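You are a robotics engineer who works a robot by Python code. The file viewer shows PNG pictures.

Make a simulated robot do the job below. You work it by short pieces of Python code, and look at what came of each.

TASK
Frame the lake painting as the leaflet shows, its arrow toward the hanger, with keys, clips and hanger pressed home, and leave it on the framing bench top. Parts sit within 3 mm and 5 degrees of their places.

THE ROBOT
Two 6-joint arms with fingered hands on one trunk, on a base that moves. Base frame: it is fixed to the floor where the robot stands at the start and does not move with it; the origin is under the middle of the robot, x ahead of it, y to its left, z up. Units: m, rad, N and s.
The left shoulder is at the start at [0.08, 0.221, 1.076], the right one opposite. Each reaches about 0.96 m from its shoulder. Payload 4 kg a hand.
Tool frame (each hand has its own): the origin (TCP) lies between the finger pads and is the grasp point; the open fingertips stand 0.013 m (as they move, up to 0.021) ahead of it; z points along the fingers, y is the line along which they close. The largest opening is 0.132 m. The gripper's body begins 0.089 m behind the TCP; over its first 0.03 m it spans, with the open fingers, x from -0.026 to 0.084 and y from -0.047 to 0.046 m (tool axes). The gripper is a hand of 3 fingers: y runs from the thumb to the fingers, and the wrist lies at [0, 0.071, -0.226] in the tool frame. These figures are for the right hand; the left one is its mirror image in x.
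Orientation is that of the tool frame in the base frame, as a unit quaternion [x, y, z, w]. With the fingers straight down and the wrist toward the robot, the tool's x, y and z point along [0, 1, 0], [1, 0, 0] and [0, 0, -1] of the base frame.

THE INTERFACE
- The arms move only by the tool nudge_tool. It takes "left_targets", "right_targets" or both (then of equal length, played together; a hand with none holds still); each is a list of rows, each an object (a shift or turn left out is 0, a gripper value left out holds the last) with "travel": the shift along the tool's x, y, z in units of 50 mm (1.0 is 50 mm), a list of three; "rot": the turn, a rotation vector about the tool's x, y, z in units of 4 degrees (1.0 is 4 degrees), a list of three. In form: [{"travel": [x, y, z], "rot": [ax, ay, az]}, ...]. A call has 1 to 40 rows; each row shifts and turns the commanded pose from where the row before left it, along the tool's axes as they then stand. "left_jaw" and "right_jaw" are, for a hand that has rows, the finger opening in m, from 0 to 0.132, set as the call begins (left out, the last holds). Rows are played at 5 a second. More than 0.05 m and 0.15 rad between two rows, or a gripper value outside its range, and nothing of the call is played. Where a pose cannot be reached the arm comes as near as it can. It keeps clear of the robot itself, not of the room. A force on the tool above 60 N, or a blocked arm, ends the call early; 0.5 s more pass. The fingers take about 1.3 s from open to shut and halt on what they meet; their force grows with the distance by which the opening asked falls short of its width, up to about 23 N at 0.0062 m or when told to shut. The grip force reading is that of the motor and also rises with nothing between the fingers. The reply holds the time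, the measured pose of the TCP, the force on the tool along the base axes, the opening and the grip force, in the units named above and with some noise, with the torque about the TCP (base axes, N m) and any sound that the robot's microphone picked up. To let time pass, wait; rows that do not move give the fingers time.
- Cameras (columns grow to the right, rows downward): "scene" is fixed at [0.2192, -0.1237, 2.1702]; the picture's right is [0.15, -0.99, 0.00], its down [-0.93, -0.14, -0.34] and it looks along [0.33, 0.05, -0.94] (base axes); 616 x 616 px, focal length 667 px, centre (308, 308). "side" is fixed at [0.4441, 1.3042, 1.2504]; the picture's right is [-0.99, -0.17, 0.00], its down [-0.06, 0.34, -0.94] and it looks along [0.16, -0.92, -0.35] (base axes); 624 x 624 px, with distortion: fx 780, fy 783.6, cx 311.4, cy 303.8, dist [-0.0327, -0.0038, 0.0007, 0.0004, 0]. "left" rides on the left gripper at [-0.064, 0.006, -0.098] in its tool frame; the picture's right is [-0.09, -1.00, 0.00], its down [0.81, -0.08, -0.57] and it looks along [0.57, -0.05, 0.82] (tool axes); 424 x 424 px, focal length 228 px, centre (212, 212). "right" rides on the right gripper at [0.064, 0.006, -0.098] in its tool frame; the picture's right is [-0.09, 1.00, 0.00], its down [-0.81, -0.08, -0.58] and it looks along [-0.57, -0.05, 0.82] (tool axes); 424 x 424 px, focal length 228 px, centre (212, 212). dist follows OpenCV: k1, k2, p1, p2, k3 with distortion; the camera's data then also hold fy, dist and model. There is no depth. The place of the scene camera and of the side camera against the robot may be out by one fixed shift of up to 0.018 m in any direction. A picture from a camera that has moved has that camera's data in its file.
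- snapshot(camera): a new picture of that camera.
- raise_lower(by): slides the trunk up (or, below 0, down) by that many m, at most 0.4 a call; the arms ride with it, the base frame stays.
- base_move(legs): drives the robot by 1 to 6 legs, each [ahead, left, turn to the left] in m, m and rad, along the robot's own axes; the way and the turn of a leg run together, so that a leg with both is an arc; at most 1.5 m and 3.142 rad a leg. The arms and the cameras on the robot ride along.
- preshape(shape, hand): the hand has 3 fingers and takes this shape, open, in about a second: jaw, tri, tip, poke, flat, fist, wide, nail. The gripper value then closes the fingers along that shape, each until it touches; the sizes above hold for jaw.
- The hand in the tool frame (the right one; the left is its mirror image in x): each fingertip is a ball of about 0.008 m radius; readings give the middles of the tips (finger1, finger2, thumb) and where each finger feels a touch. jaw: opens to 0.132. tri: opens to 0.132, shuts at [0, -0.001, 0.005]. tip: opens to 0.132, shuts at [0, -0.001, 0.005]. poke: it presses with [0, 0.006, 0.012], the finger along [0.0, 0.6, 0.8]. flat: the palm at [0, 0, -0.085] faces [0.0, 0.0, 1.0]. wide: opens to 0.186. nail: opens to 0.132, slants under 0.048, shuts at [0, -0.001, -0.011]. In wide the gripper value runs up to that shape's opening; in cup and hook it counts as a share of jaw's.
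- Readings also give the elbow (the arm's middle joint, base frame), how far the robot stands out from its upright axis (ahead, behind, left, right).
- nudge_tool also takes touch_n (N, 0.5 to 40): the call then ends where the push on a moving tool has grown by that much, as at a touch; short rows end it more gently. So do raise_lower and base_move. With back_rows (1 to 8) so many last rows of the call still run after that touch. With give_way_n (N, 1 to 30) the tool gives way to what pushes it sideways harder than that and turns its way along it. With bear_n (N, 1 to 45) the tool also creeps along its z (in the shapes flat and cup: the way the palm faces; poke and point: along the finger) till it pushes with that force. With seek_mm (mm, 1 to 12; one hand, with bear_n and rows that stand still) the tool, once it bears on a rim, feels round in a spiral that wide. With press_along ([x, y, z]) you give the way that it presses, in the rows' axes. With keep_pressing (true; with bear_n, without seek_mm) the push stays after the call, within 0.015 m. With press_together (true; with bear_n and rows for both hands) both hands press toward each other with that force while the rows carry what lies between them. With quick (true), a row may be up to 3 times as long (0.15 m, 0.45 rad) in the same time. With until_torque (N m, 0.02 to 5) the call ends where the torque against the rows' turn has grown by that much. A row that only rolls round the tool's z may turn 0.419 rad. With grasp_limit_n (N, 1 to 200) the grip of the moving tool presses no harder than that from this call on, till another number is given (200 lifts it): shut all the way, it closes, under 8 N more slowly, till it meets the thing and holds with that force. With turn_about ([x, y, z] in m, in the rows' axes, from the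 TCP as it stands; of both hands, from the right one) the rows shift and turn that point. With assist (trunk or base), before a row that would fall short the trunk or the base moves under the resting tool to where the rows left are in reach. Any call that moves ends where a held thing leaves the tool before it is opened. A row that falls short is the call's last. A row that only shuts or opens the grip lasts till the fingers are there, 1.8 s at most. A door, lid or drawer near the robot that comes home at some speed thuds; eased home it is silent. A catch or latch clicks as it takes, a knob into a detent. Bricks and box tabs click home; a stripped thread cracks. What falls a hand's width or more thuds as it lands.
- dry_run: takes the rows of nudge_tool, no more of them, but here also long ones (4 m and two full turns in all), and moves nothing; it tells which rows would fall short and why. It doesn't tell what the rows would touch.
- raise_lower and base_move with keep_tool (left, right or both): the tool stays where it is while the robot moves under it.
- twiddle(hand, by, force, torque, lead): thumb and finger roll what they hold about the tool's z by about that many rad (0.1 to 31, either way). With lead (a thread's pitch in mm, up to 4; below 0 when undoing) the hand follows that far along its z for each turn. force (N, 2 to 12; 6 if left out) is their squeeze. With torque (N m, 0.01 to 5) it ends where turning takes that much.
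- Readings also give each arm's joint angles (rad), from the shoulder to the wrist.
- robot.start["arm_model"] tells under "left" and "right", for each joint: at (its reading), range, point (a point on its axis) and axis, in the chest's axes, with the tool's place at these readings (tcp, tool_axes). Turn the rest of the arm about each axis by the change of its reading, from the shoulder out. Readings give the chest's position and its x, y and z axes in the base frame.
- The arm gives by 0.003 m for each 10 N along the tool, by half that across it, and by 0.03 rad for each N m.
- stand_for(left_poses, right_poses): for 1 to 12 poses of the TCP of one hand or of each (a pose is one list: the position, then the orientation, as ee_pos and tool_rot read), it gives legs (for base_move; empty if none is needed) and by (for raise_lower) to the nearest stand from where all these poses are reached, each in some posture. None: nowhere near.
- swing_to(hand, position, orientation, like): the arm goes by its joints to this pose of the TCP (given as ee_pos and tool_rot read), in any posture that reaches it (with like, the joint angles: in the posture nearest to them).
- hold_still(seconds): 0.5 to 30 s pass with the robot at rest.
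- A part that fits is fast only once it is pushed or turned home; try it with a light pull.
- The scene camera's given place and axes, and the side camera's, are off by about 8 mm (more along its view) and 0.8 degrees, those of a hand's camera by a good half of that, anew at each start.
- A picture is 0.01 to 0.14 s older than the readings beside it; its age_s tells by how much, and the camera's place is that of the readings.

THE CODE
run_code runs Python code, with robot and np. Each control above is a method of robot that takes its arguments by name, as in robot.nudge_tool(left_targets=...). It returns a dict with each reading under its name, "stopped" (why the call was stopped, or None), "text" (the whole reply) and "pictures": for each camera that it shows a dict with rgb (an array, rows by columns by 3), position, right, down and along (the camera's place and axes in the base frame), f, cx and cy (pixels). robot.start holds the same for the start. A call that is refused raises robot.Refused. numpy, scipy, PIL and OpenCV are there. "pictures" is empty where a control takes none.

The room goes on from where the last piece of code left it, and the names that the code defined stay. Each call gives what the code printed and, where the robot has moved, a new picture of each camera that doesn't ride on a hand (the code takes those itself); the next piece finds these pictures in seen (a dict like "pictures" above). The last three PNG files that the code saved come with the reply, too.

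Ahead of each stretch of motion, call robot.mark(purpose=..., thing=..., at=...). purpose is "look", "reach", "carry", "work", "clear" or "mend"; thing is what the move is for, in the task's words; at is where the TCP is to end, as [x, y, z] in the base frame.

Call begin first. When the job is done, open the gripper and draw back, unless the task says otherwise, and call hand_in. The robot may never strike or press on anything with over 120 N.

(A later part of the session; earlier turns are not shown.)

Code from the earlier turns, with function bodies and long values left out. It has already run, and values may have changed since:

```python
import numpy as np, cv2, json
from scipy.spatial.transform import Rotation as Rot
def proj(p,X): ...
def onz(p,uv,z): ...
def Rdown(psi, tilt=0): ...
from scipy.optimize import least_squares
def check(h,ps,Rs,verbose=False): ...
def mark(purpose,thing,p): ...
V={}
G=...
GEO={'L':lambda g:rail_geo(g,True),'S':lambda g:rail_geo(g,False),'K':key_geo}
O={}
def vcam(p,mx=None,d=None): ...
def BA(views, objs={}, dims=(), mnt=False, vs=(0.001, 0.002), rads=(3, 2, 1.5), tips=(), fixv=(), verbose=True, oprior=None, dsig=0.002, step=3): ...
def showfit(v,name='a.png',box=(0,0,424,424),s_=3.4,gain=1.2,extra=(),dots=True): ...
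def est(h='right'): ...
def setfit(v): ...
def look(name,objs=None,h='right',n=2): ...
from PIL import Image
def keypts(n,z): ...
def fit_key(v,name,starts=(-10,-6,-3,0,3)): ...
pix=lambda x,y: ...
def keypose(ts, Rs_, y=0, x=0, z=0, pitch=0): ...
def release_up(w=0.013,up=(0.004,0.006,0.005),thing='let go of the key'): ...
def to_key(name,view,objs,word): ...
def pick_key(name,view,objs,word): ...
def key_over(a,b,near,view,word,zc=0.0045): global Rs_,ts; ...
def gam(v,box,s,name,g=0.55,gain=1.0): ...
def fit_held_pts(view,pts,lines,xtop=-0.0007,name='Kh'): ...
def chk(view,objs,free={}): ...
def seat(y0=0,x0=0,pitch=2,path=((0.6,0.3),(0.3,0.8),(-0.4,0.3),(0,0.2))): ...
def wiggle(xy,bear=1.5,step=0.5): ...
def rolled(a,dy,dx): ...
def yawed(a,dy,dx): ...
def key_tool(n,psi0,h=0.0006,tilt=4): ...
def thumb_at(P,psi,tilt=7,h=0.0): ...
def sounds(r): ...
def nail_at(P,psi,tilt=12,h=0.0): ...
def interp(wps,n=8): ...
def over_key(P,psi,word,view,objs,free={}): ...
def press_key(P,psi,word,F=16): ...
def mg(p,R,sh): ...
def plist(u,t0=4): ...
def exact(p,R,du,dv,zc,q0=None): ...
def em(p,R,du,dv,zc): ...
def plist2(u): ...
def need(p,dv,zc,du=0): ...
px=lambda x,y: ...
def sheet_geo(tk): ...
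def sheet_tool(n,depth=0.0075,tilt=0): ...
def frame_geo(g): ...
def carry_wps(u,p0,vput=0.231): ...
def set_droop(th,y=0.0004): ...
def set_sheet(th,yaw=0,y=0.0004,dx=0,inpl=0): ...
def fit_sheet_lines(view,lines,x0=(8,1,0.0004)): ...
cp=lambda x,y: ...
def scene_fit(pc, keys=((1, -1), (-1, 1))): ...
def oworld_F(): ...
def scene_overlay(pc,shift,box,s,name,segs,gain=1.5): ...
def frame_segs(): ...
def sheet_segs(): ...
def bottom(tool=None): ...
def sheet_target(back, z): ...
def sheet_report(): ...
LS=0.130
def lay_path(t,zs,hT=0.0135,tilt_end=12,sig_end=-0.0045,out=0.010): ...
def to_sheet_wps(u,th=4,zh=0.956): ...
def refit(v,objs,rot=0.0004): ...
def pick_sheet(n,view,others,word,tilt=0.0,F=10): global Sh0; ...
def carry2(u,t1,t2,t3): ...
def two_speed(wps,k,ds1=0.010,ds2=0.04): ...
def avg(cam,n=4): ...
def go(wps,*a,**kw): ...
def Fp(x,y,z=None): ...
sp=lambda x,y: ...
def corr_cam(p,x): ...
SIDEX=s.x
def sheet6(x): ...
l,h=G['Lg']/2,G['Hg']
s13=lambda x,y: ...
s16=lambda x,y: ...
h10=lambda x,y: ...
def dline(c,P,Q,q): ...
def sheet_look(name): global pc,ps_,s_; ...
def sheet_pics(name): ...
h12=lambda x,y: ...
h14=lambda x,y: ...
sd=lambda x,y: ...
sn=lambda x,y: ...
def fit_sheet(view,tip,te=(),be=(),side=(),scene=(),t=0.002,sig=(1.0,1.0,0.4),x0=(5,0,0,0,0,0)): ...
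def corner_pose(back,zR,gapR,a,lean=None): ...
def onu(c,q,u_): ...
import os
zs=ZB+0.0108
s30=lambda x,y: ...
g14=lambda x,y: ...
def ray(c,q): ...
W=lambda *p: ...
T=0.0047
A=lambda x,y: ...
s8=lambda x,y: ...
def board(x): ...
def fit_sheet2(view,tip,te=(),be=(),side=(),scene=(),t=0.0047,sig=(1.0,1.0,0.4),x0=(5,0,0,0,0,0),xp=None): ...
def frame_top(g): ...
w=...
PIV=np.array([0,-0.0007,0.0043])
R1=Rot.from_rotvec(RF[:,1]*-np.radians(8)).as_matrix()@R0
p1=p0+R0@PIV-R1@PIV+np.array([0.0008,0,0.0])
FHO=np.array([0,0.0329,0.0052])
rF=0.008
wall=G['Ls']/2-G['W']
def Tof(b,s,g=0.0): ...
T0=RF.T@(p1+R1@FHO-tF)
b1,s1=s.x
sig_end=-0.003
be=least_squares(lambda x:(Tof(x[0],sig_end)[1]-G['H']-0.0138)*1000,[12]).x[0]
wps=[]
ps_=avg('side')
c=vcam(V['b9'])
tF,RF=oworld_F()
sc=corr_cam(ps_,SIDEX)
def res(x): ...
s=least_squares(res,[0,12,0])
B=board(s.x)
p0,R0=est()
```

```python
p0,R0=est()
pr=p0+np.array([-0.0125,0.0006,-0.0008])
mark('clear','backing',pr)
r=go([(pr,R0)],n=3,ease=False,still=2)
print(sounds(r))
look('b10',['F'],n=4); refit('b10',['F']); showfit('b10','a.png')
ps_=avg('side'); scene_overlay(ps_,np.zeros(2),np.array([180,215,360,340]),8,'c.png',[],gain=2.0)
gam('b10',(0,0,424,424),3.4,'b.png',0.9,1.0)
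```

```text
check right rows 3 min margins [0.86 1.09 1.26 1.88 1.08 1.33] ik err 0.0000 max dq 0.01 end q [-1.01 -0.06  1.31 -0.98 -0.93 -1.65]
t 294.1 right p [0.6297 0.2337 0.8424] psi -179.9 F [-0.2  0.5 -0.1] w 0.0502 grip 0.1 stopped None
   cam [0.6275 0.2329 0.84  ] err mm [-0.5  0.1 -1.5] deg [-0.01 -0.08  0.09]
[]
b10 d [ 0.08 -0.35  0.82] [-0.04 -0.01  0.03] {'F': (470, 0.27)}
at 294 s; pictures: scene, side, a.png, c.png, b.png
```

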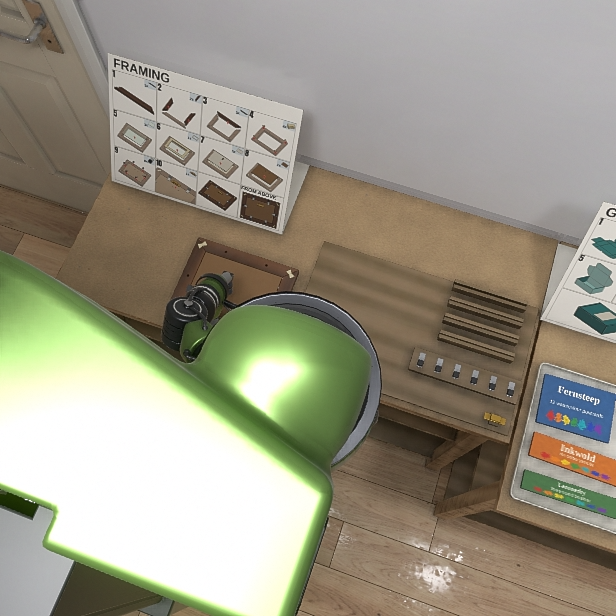

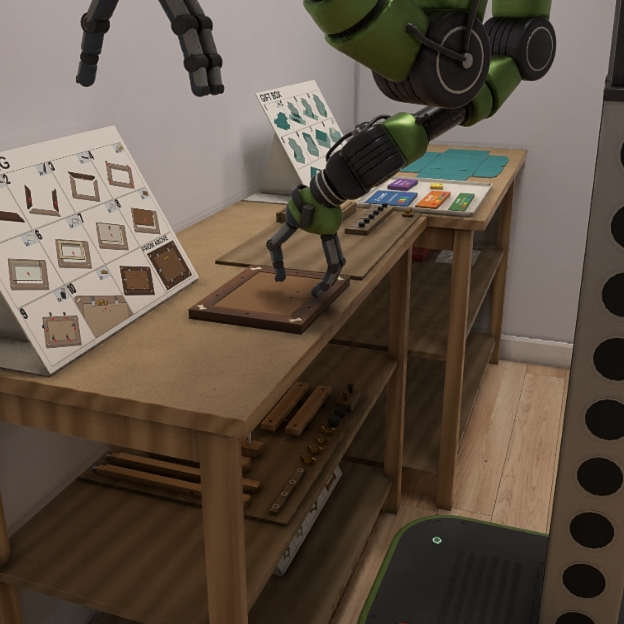

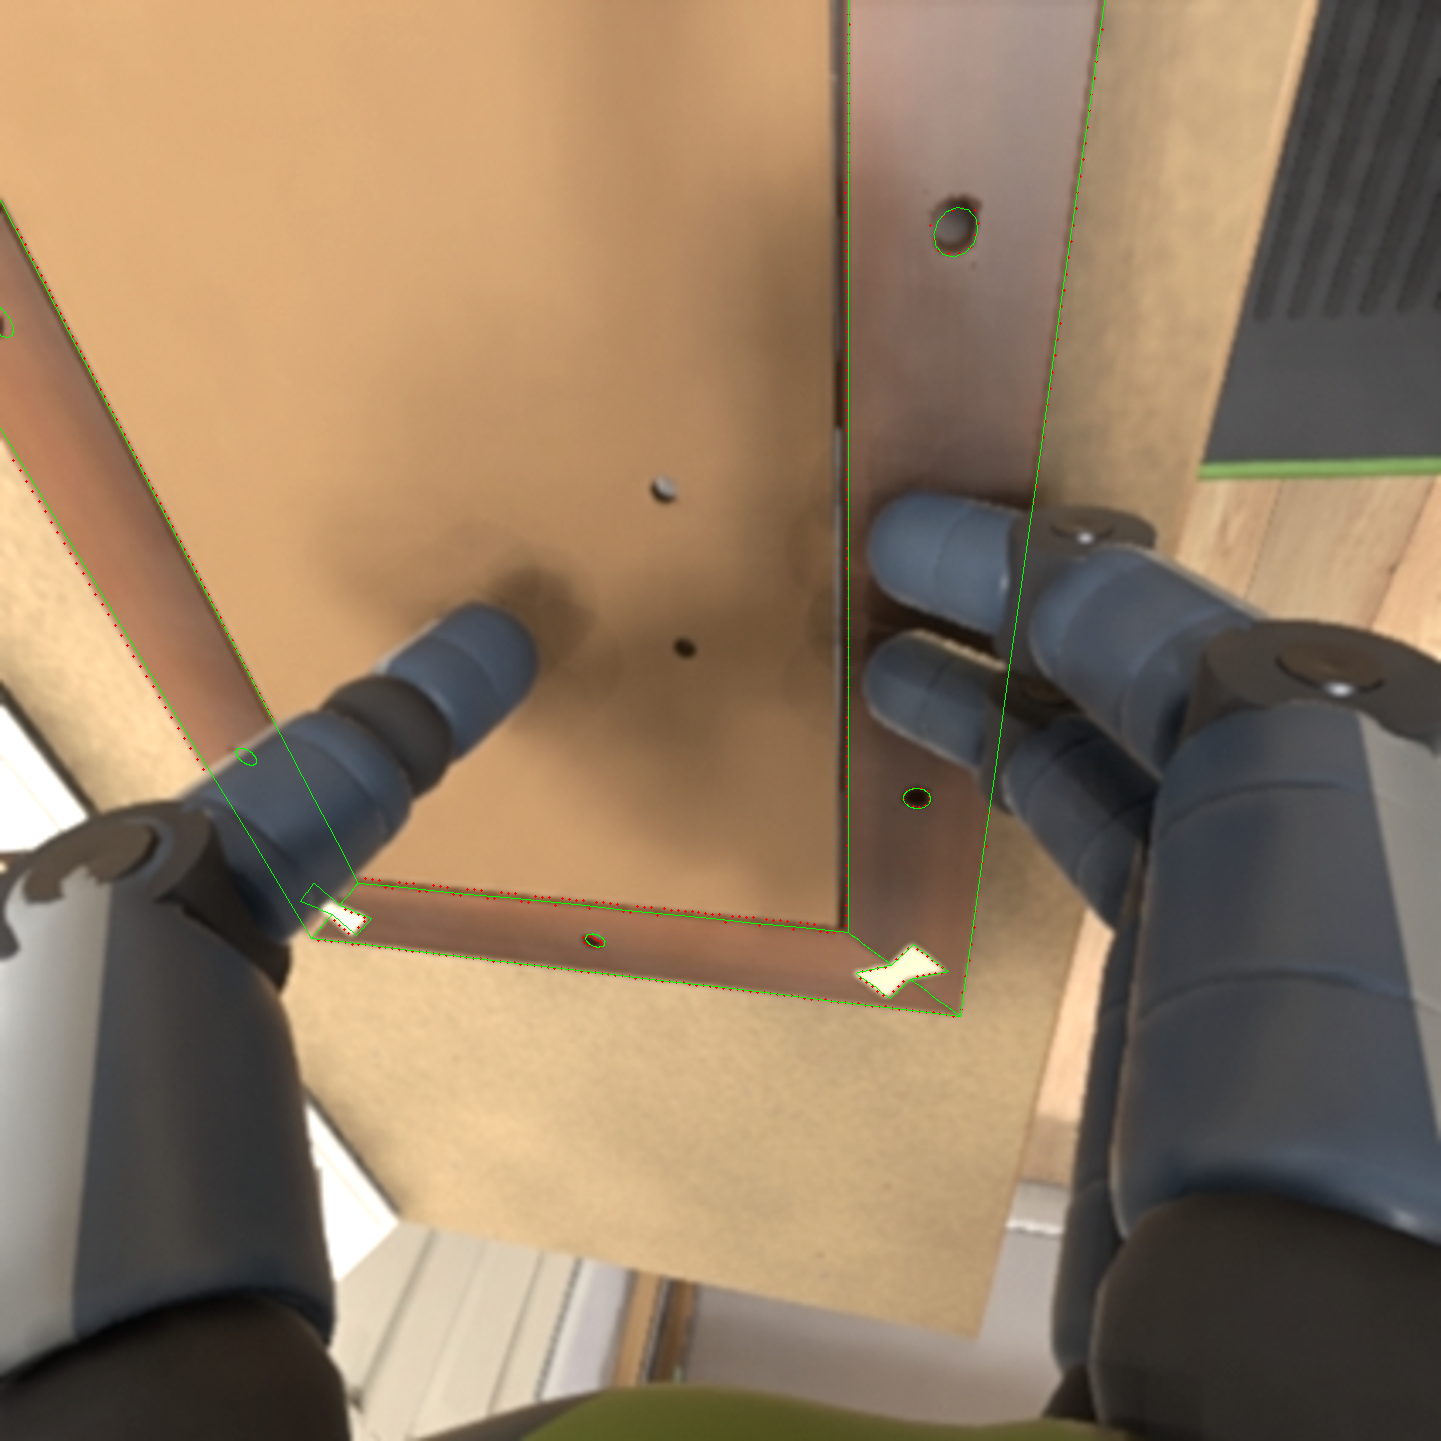

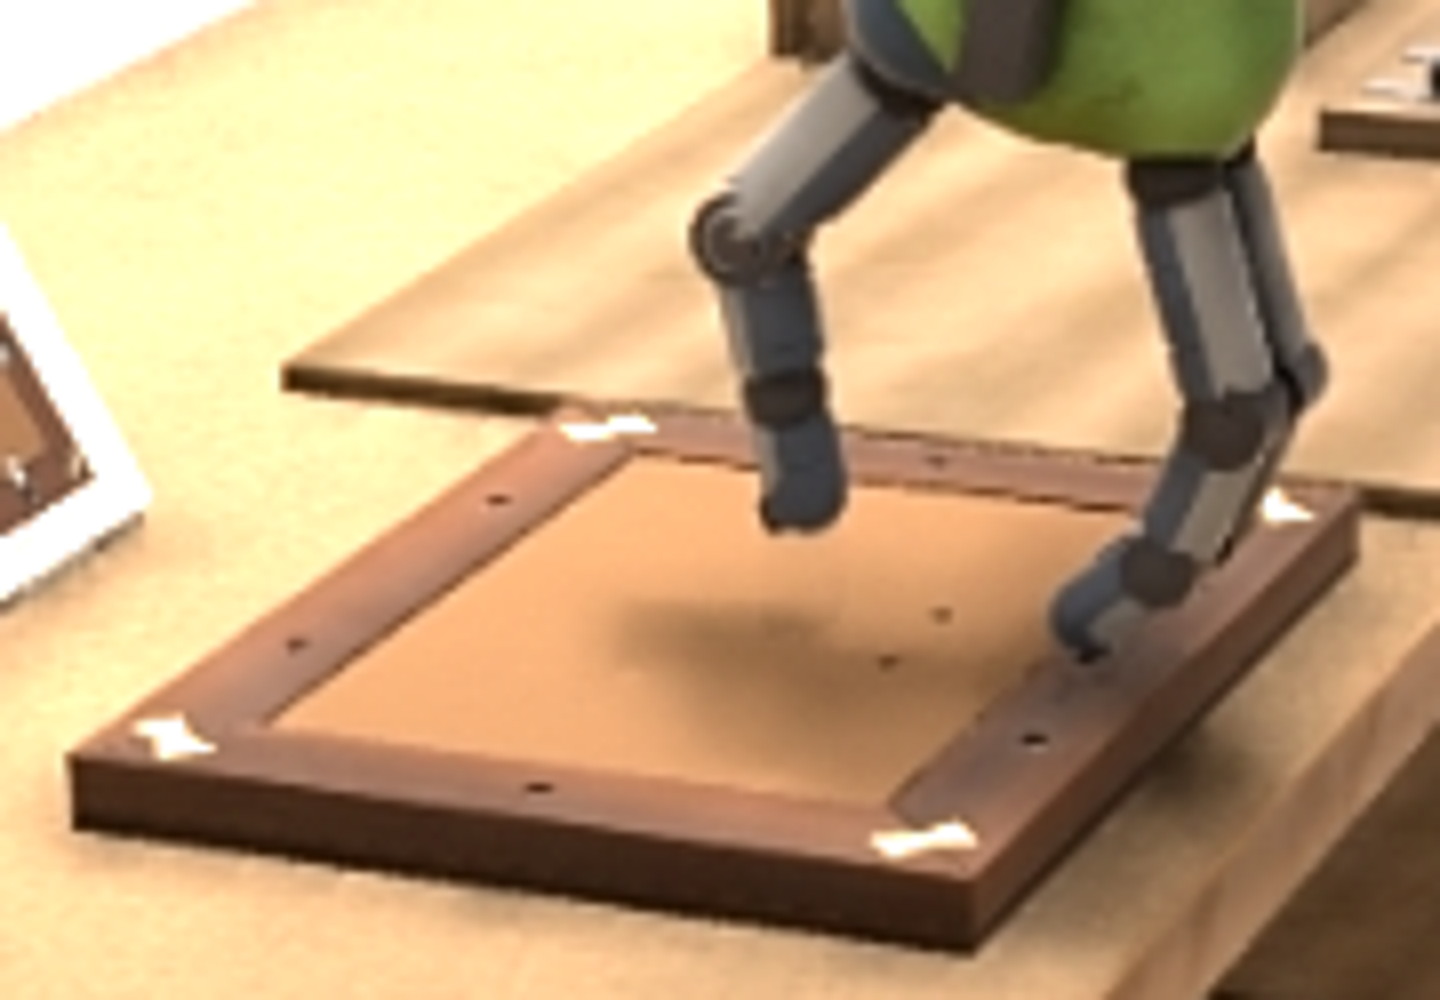

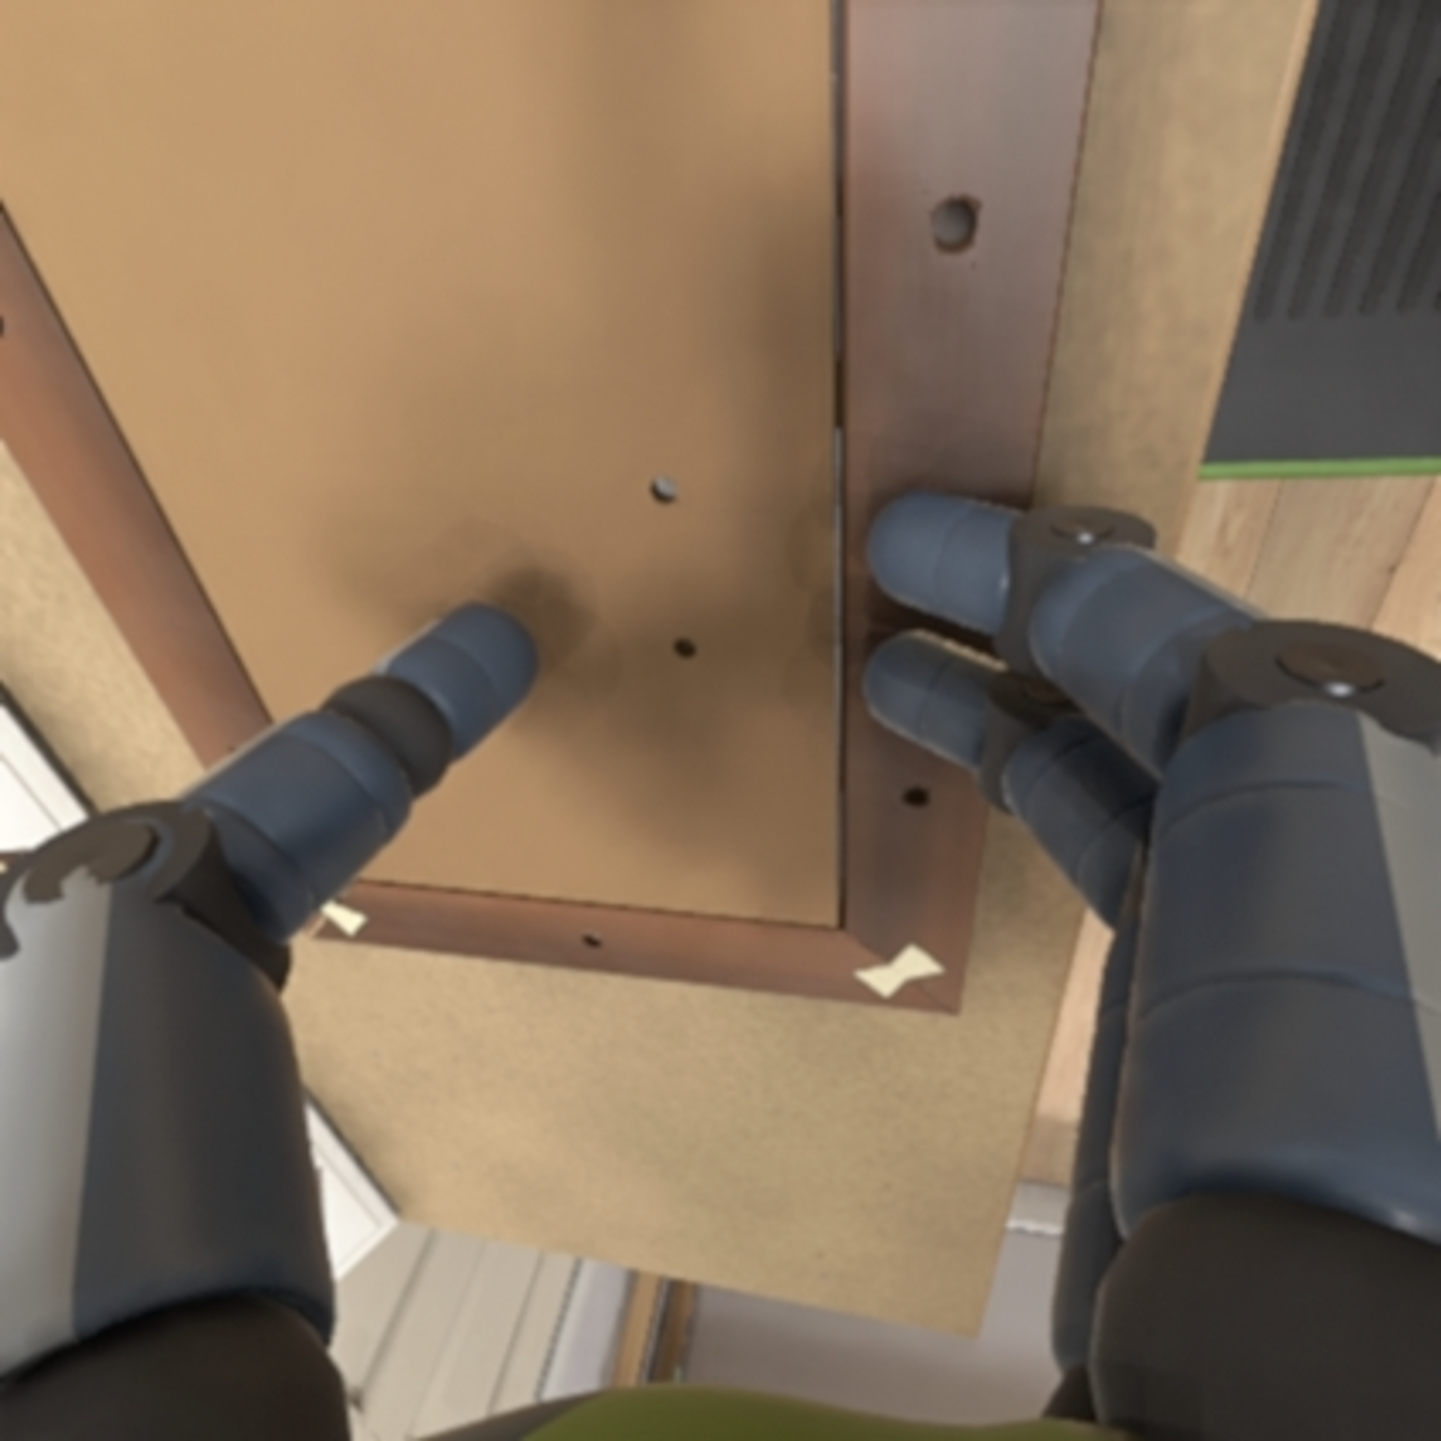

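```python
a=Image.new('RGB',(1500,1500))
gam('p1',(75,30,145,80),11,'t.png',0.7,1.0); a.paste(Image.open('t.png'),(0,0))
gam('p1',(110,135,175,205),11,'t.png',0.7,1.0); a.paste(Image.open('t.png'),(780,0))
gam('b1',(0,190,65,255),11,'t.png',0.7,1.0); a.paste(Image.open('t.png'),(0,570))
gam('p0',(55,180,105,235),13,'t.png',1.0,1.0); a.paste(Image.open('t.png'),(780,780))
a.save('a.png')
a=Image.new('RGB',(1500,1500))
for i,k in enumerate(['s0','t0','t1']):
    c=vcam(V[k]); q=proj(c,np.array([0.658,-0.27,0.822])); x,y=np.round(q).astype(int); print(k,q,c['position'])
    gam(k,(max(0,x-35),max(0,y-75),max(0,x-35)+70,max(0,y-75)+210),7,'t.png',0.7,1.0); a.paste(Image.open('t.png'),(i*500,0))
a.save('b.png'); os.remove('t.png')
print(list(V.keys()))
```

```text
s0 [ 51.9575 235.5884] [ 0.7484 -0.1269  1.0689]
t0 [ 73.3164 109.2529] [ 0.7654 -0.2393  1.0532]
t1 [ 79.4823 113.7643] [ 0.7755 -0.2357  1.0331]
['a0', 'l0', 'a1', 'a2', 'a3', 'a4', 'b0', 'b1', 'b2', 'b3', 'c0', 'c1', 'd0', 'd1', 'd2', 'd3', 'e0', 'e1', 'e2', 'f0', 'f1', 'f2', 'g0', 'g1', 'h0', 'h1', 'h2', 'h3', 'h4', 'i0', 'j0', 'j1', 'j2', 'k0', 'k1', 'k2', 'k3', 'k4', 'k5', 'm0', 'm1', 'm2', 'm3', 'm4', 'm5', 'n0', 'n1', 'n2', 'n3', 'n4', 'n5', 'n6', 'n7', 'n8', 'n9', 'o0', 'o1', 'o2', 'o3', 'o4', 'o5', 'p0', 'p1', 'p2', 'p3', 'q0', 'q1', 'q2', 'q3', 'q4', 'q5', 'r0', 's0', 's1', 's2', 's3', 's4', 's5', 's6', 's7', 's8', 't0', 't1', 't2', 't3', 't4', 't5', 't6', 't7', 't8', 'p4', 'p5', 'b4', 'b5', 'b6', 'b7', 'b8', 'b9', 'b10']
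at 294 s; pictures: a.png, b.png
```

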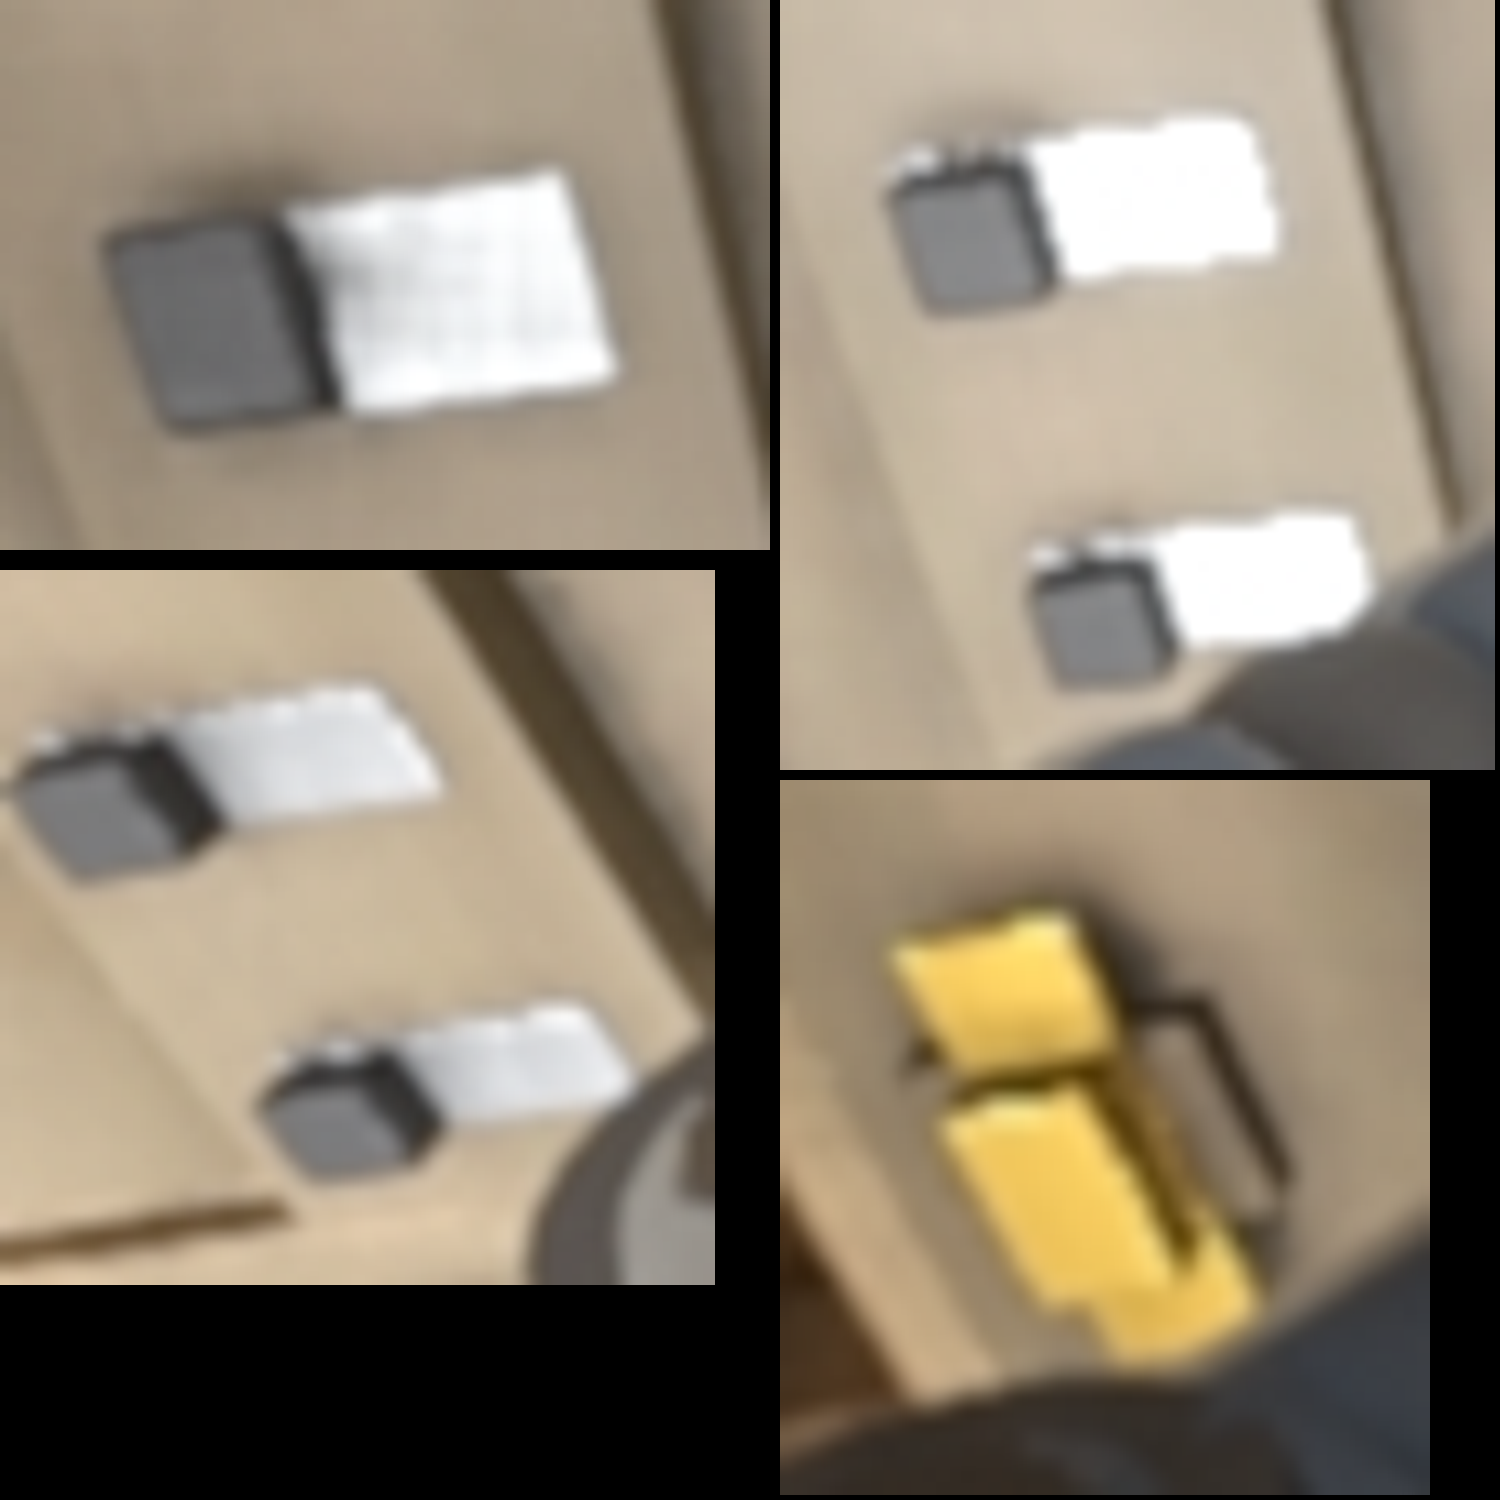

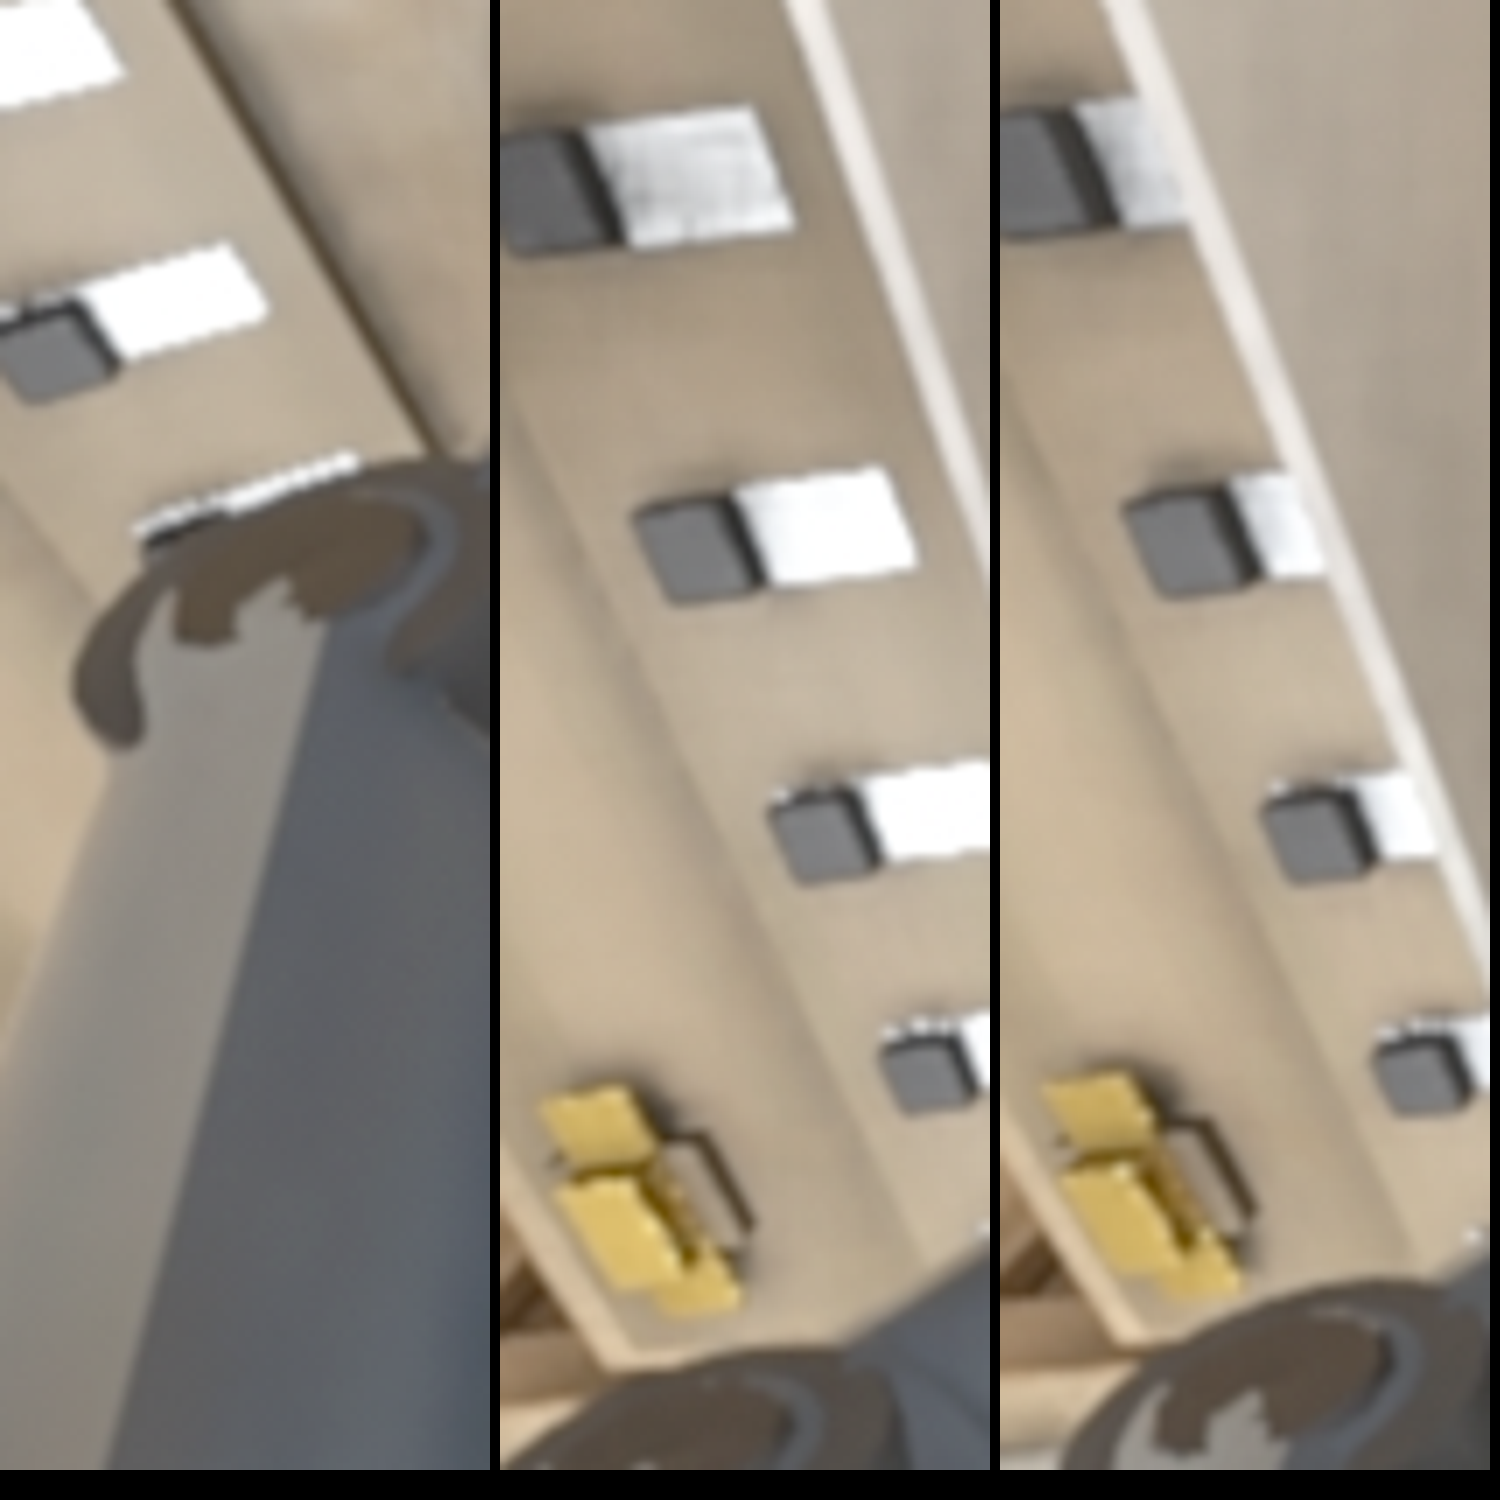

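```python
def ray(p,uv):
    uv=np.asarray(uv,float); x=(uv[0]-p['cx'])/p['f']; y=(uv[1]-p['cy'])/p.get('fy',p['f'])
    if 'dist' in p:
        s=least_squares(lambda z:proj(p,p['position']+p['along']+p['right']*z[0]+p['down']*z[1])-uv,[x,y]); x,y=s.x
    d=p['along']+p['right']*x+p['down']*y; return p['position'],d/np.linalg.norm(d)
import types,dis
mine={'l','h','T','A','B','sd','sn','sp','res','board','w','s','u','c','a','sc','obs','Fp','Tof','avg','dline','ps_','xs','args','zs','zc','dz','m','e','wall','pl','c0','segs','PIV','FHO','p1','p2','R1','R2','pr','pk','Rk','sh','x','y','q','d','k','v','P','Q','W'}
for nm,f in list(globals().items()):
    if isinstance(f,types.FunctionType) and f.__code__.co_filename.startswith('code') and int(''.join(ch for ch in f.__code__.co_filename if ch.isdigit()))<160:
        def gl(co):
            o={i.argval for i in dis.get_instructions(co) if i.opname=='LOAD_GLOBAL'}
            for k_ in co.co_consts:
                if isinstance(k_,types.CodeType): o|=gl(k_)
            return o
        x_=gl(f.__code__)&mine
        if x_: print(nm,f.__code__.co_filename,x_)
def box(x0,x1,y0,y1,z0,z1):
    Vv=np.array([[x0,y0,z1],[x1,y0,z1],[x1,y1,z1],[x0,y1,z1],[x0,y0,z0],[x1,y0,z0],[x1,y1,z0],[x0,y1,z0]])
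    top=[(0,1),(1,2),(2,3),(3,0)]; bot=[(4,5),(5,6),(6,7),(7,4)]; ver=[(0,4),(1,5),(2,6),(3,7)]
    return Vv,top,bot,ver,[[0,1,2,3],[4,5,6,7],[0,1,5,4],[1,2,6,5],[2,3,7,6],[3,0,4,7]]
def clip_geo(g):
    # origin: knob centre, at the plate's top; x along the tongue
    v1,t1,b1,r1,f1=box(-g['ca'],g['ca'],-g['cb'],g['cb'],0,g['ch'])
    v2,t2,b2,r2,f2=box(-g['cr'],g['cl'],-g['cw'],g['cw'],-0.0012,0)
    return np.vstack([v1,v2]),t1+r1+[(5,6)]+[(i+8,j+8) for i,j in t2],f1+[[i+8 for i in f] for f in f2]
GEO['C']=clip_geo
G.update(ca=0.005,cb=0.006,ch=0.009,cr=0.005,cl=0.0225,cw=0.0065,zc=0.8185)
# first guesses from two views
def tri2(obs_):
    Am=np.zeros((3,3));bm=np.zeros(3)
    for v_,q in obs_:
        o,d=ray(vcam(V[v_]),q); M=np.eye(3)-np.outer(d,d); Am+=M; bm+=M@o
    return np.linalg.solve(Am,bm)
cA=lambda x,y:np.array([110+(x-780)/11-0.5,135+y/11-0.5]); cB=lambda x,y:np.array([x/11-0.5,190+(y-570)/11-0.5])
for nm,qa,qb in [('top c',cA(975,245),cB(100,828)),('top near-left',cA(888,195),cB(18,790)),('top near-right',cA(928,315),cB(78,885)),('tongue left',cA(1248,115),cB(378,683)),('tongue right',cA(1280,260),cB(445,798)),('base far right',cA(1062,280),cB(228,830))]:
    print(nm,np.round(tri2([('p1',qa),('b1',qb)])*1000,1))
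```

```text
rngs code7 {'zs'}
top c [ 663.  -321.9  842.6]
top near-left [ 657.8 -317.7  841.9]
top near-right [ 656.5 -328.   840.6]
tongue left [ 685.  -316.2  835.2]
tongue right [ 683.6 -329.1  833.1]
base far right [ 665.9 -328.3  834.7]
at 294 s; pictures: none, as the robot has not moved
```

```python
for nm,qa,qb in [('top c',cA(1100,638),cB(100,828)),('top near-left',cA(1030,590),cB(18,790)),('top near-right',cA(1058,690),cB(78,885)),('tongue left',cA(1352,513),cB(378,683)),('base far right',cA(1182,650),cB(228,830))]:
    print(nm,np.round(tri2([('p1',qa),('b1',qb)])*1000,1))
c=vcam(V['p1'])
P5=tri2([('p1',cA(1100,638)),('b1',cB(100,828))])
for q in [(316,203),(381,384),(431,531),(472,651)]: print(np.round(onz(c,A(*q),P5[2])*1000,1))
```

```text
top c [ 653.7 -346.8  830.3]
top near-left [ 648.2 -342.3  828.7]
top near-right [ 648.  -352.3  829.7]
tongue left [ 677.4 -340.5  822.4]
base far right [ 658.8 -351.9  824.8]
[ 652.3 -233.5  830.3]
[ 653.3 -270.1  830.3]
[ 653.6 -307.3  830.3]
[ 654.  -344.6  830.3]
at 294 s; pictures: none, as the robot has not moved
```

```python
G.update(ca=0.005,cb=0.005,ch=0.008,cr=0.005,cl=0.0235,cw=0.006,zc=0.822)
for i in range(6): O['c%d'%(i+1)]=dict(t='C',x=np.array([0.6532,-0.196-0.0375*i,0,0,0,0.]),z='zc',held=False,R0=np.eye(3))
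V['p0']['objs']=['pt','bk','c2','c3','c4','c5']; V['p1']['objs']=['c2','c3','c4','c5']; V['b1']['objs']=['c5','c6']; V['b0']['objs']=['bk','c5','c6']
V['t0']['objs_old']=V['t0']['objs']; V['s0']['objs_old']=V['s0']['objs']
print(V['t0']['objs'],V['s0']['objs'])
V['t0']['objs']=V['t0']['objs']+['c2','c3','c4','c5']
vs_=['p0','p1','b0','b1','t0']
BA(vs_,{'c%d'%i:[0,1,5] for i in range(2,7)},dims=('ca','cb','ch','cr','cl','cw','zc'),vs=(0.0007,0.0005),step=1.5,rads=(3,2,1.5,1.2))
a=Image.new('RGB',(1500,1500))
showfit('p1','t.png',(70,0,190,210),7); a.paste(Image.open('t.png'),(0,0))
showfit('b1','t.png',(0,160,65,260),10); a.paste(Image.open('t.png'),(850,0))
a.save('a.png'); os.remove('t.png')
```

```text
['mt', 'pt', 'bk'] ['mt', 'pt', 'bk']
{'ca': '5.37+-0.04', 'cb': '6.03+-0.04', 'ch': '7.77+-0.14', 'cr': '5.00+-2.00', 'cl': '24.27+-0.10', 'cw': '5.89+-0.03', 'zc': '820.17+-0.51'}
c2 [ 652.22 -233.69    0.  ] [0.   0.   0.31] +- [0.22 0.19 3.71]
c3 [ 652.39 -271.52    0.  ] [ 0.    0.   -0.38] +- [0.22 0.21 5.49]
c4 [ 652.5  -309.48    0.  ] [ 0.    0.   -0.74] +- [0.23 0.26 7.88]
c5 [ 652.42 -347.66    0.  ] [0.   0.   0.33] +- [0.26 0.32 8.36]
c6 [ 652.5  -386.12    0.  ] [0.   0.   1.81] +- [ 0.31  0.41 13.54]
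p0 d [ 0.14 -1.19 -1.04] [ 0.   -0.09 -0.03] {'pt': (297, 0.23), 'bk': (107, 0.2), 'c2': (71, 0.13), 'c3': (60, 0.14), 'c4': (54, 0.2), 'c5': (23, 0.23)}
p1 d [ 0.    0.2  -0.39] [-0.    0.   -0.01] {'c2': (92, 0.2), 'c3': (79, 0.16), 'c4': (53, 0.26), 'c5': (10, 0.25)}
b0 d [ 0.69 -0.04 -0.32] [ 0.01 -0.09 -0.05] {'bk': (325, 0.43), 'c5': (59, 0.14), 'c6': (61, 0.26)}
b1 d [ 0.69  0.61 -0.88] [ 0.   -0.01 -0.  ] {'c5': (64, 0.14), 'c6': (62, 0.2)}
t0 d [-0.37 -0.75 -1.21] [-0.01 -0.09 -0.05] {'mt': (157, 0.56), 'pt': (269, 0.28), 'bk': (207, 0.39), 'c2': (93, 0.18), 'c3': (75, 0.15), 'c4': (63, 0.14), 'c5': (56, 0.12)}
at 294 s; pictures: a.png
```

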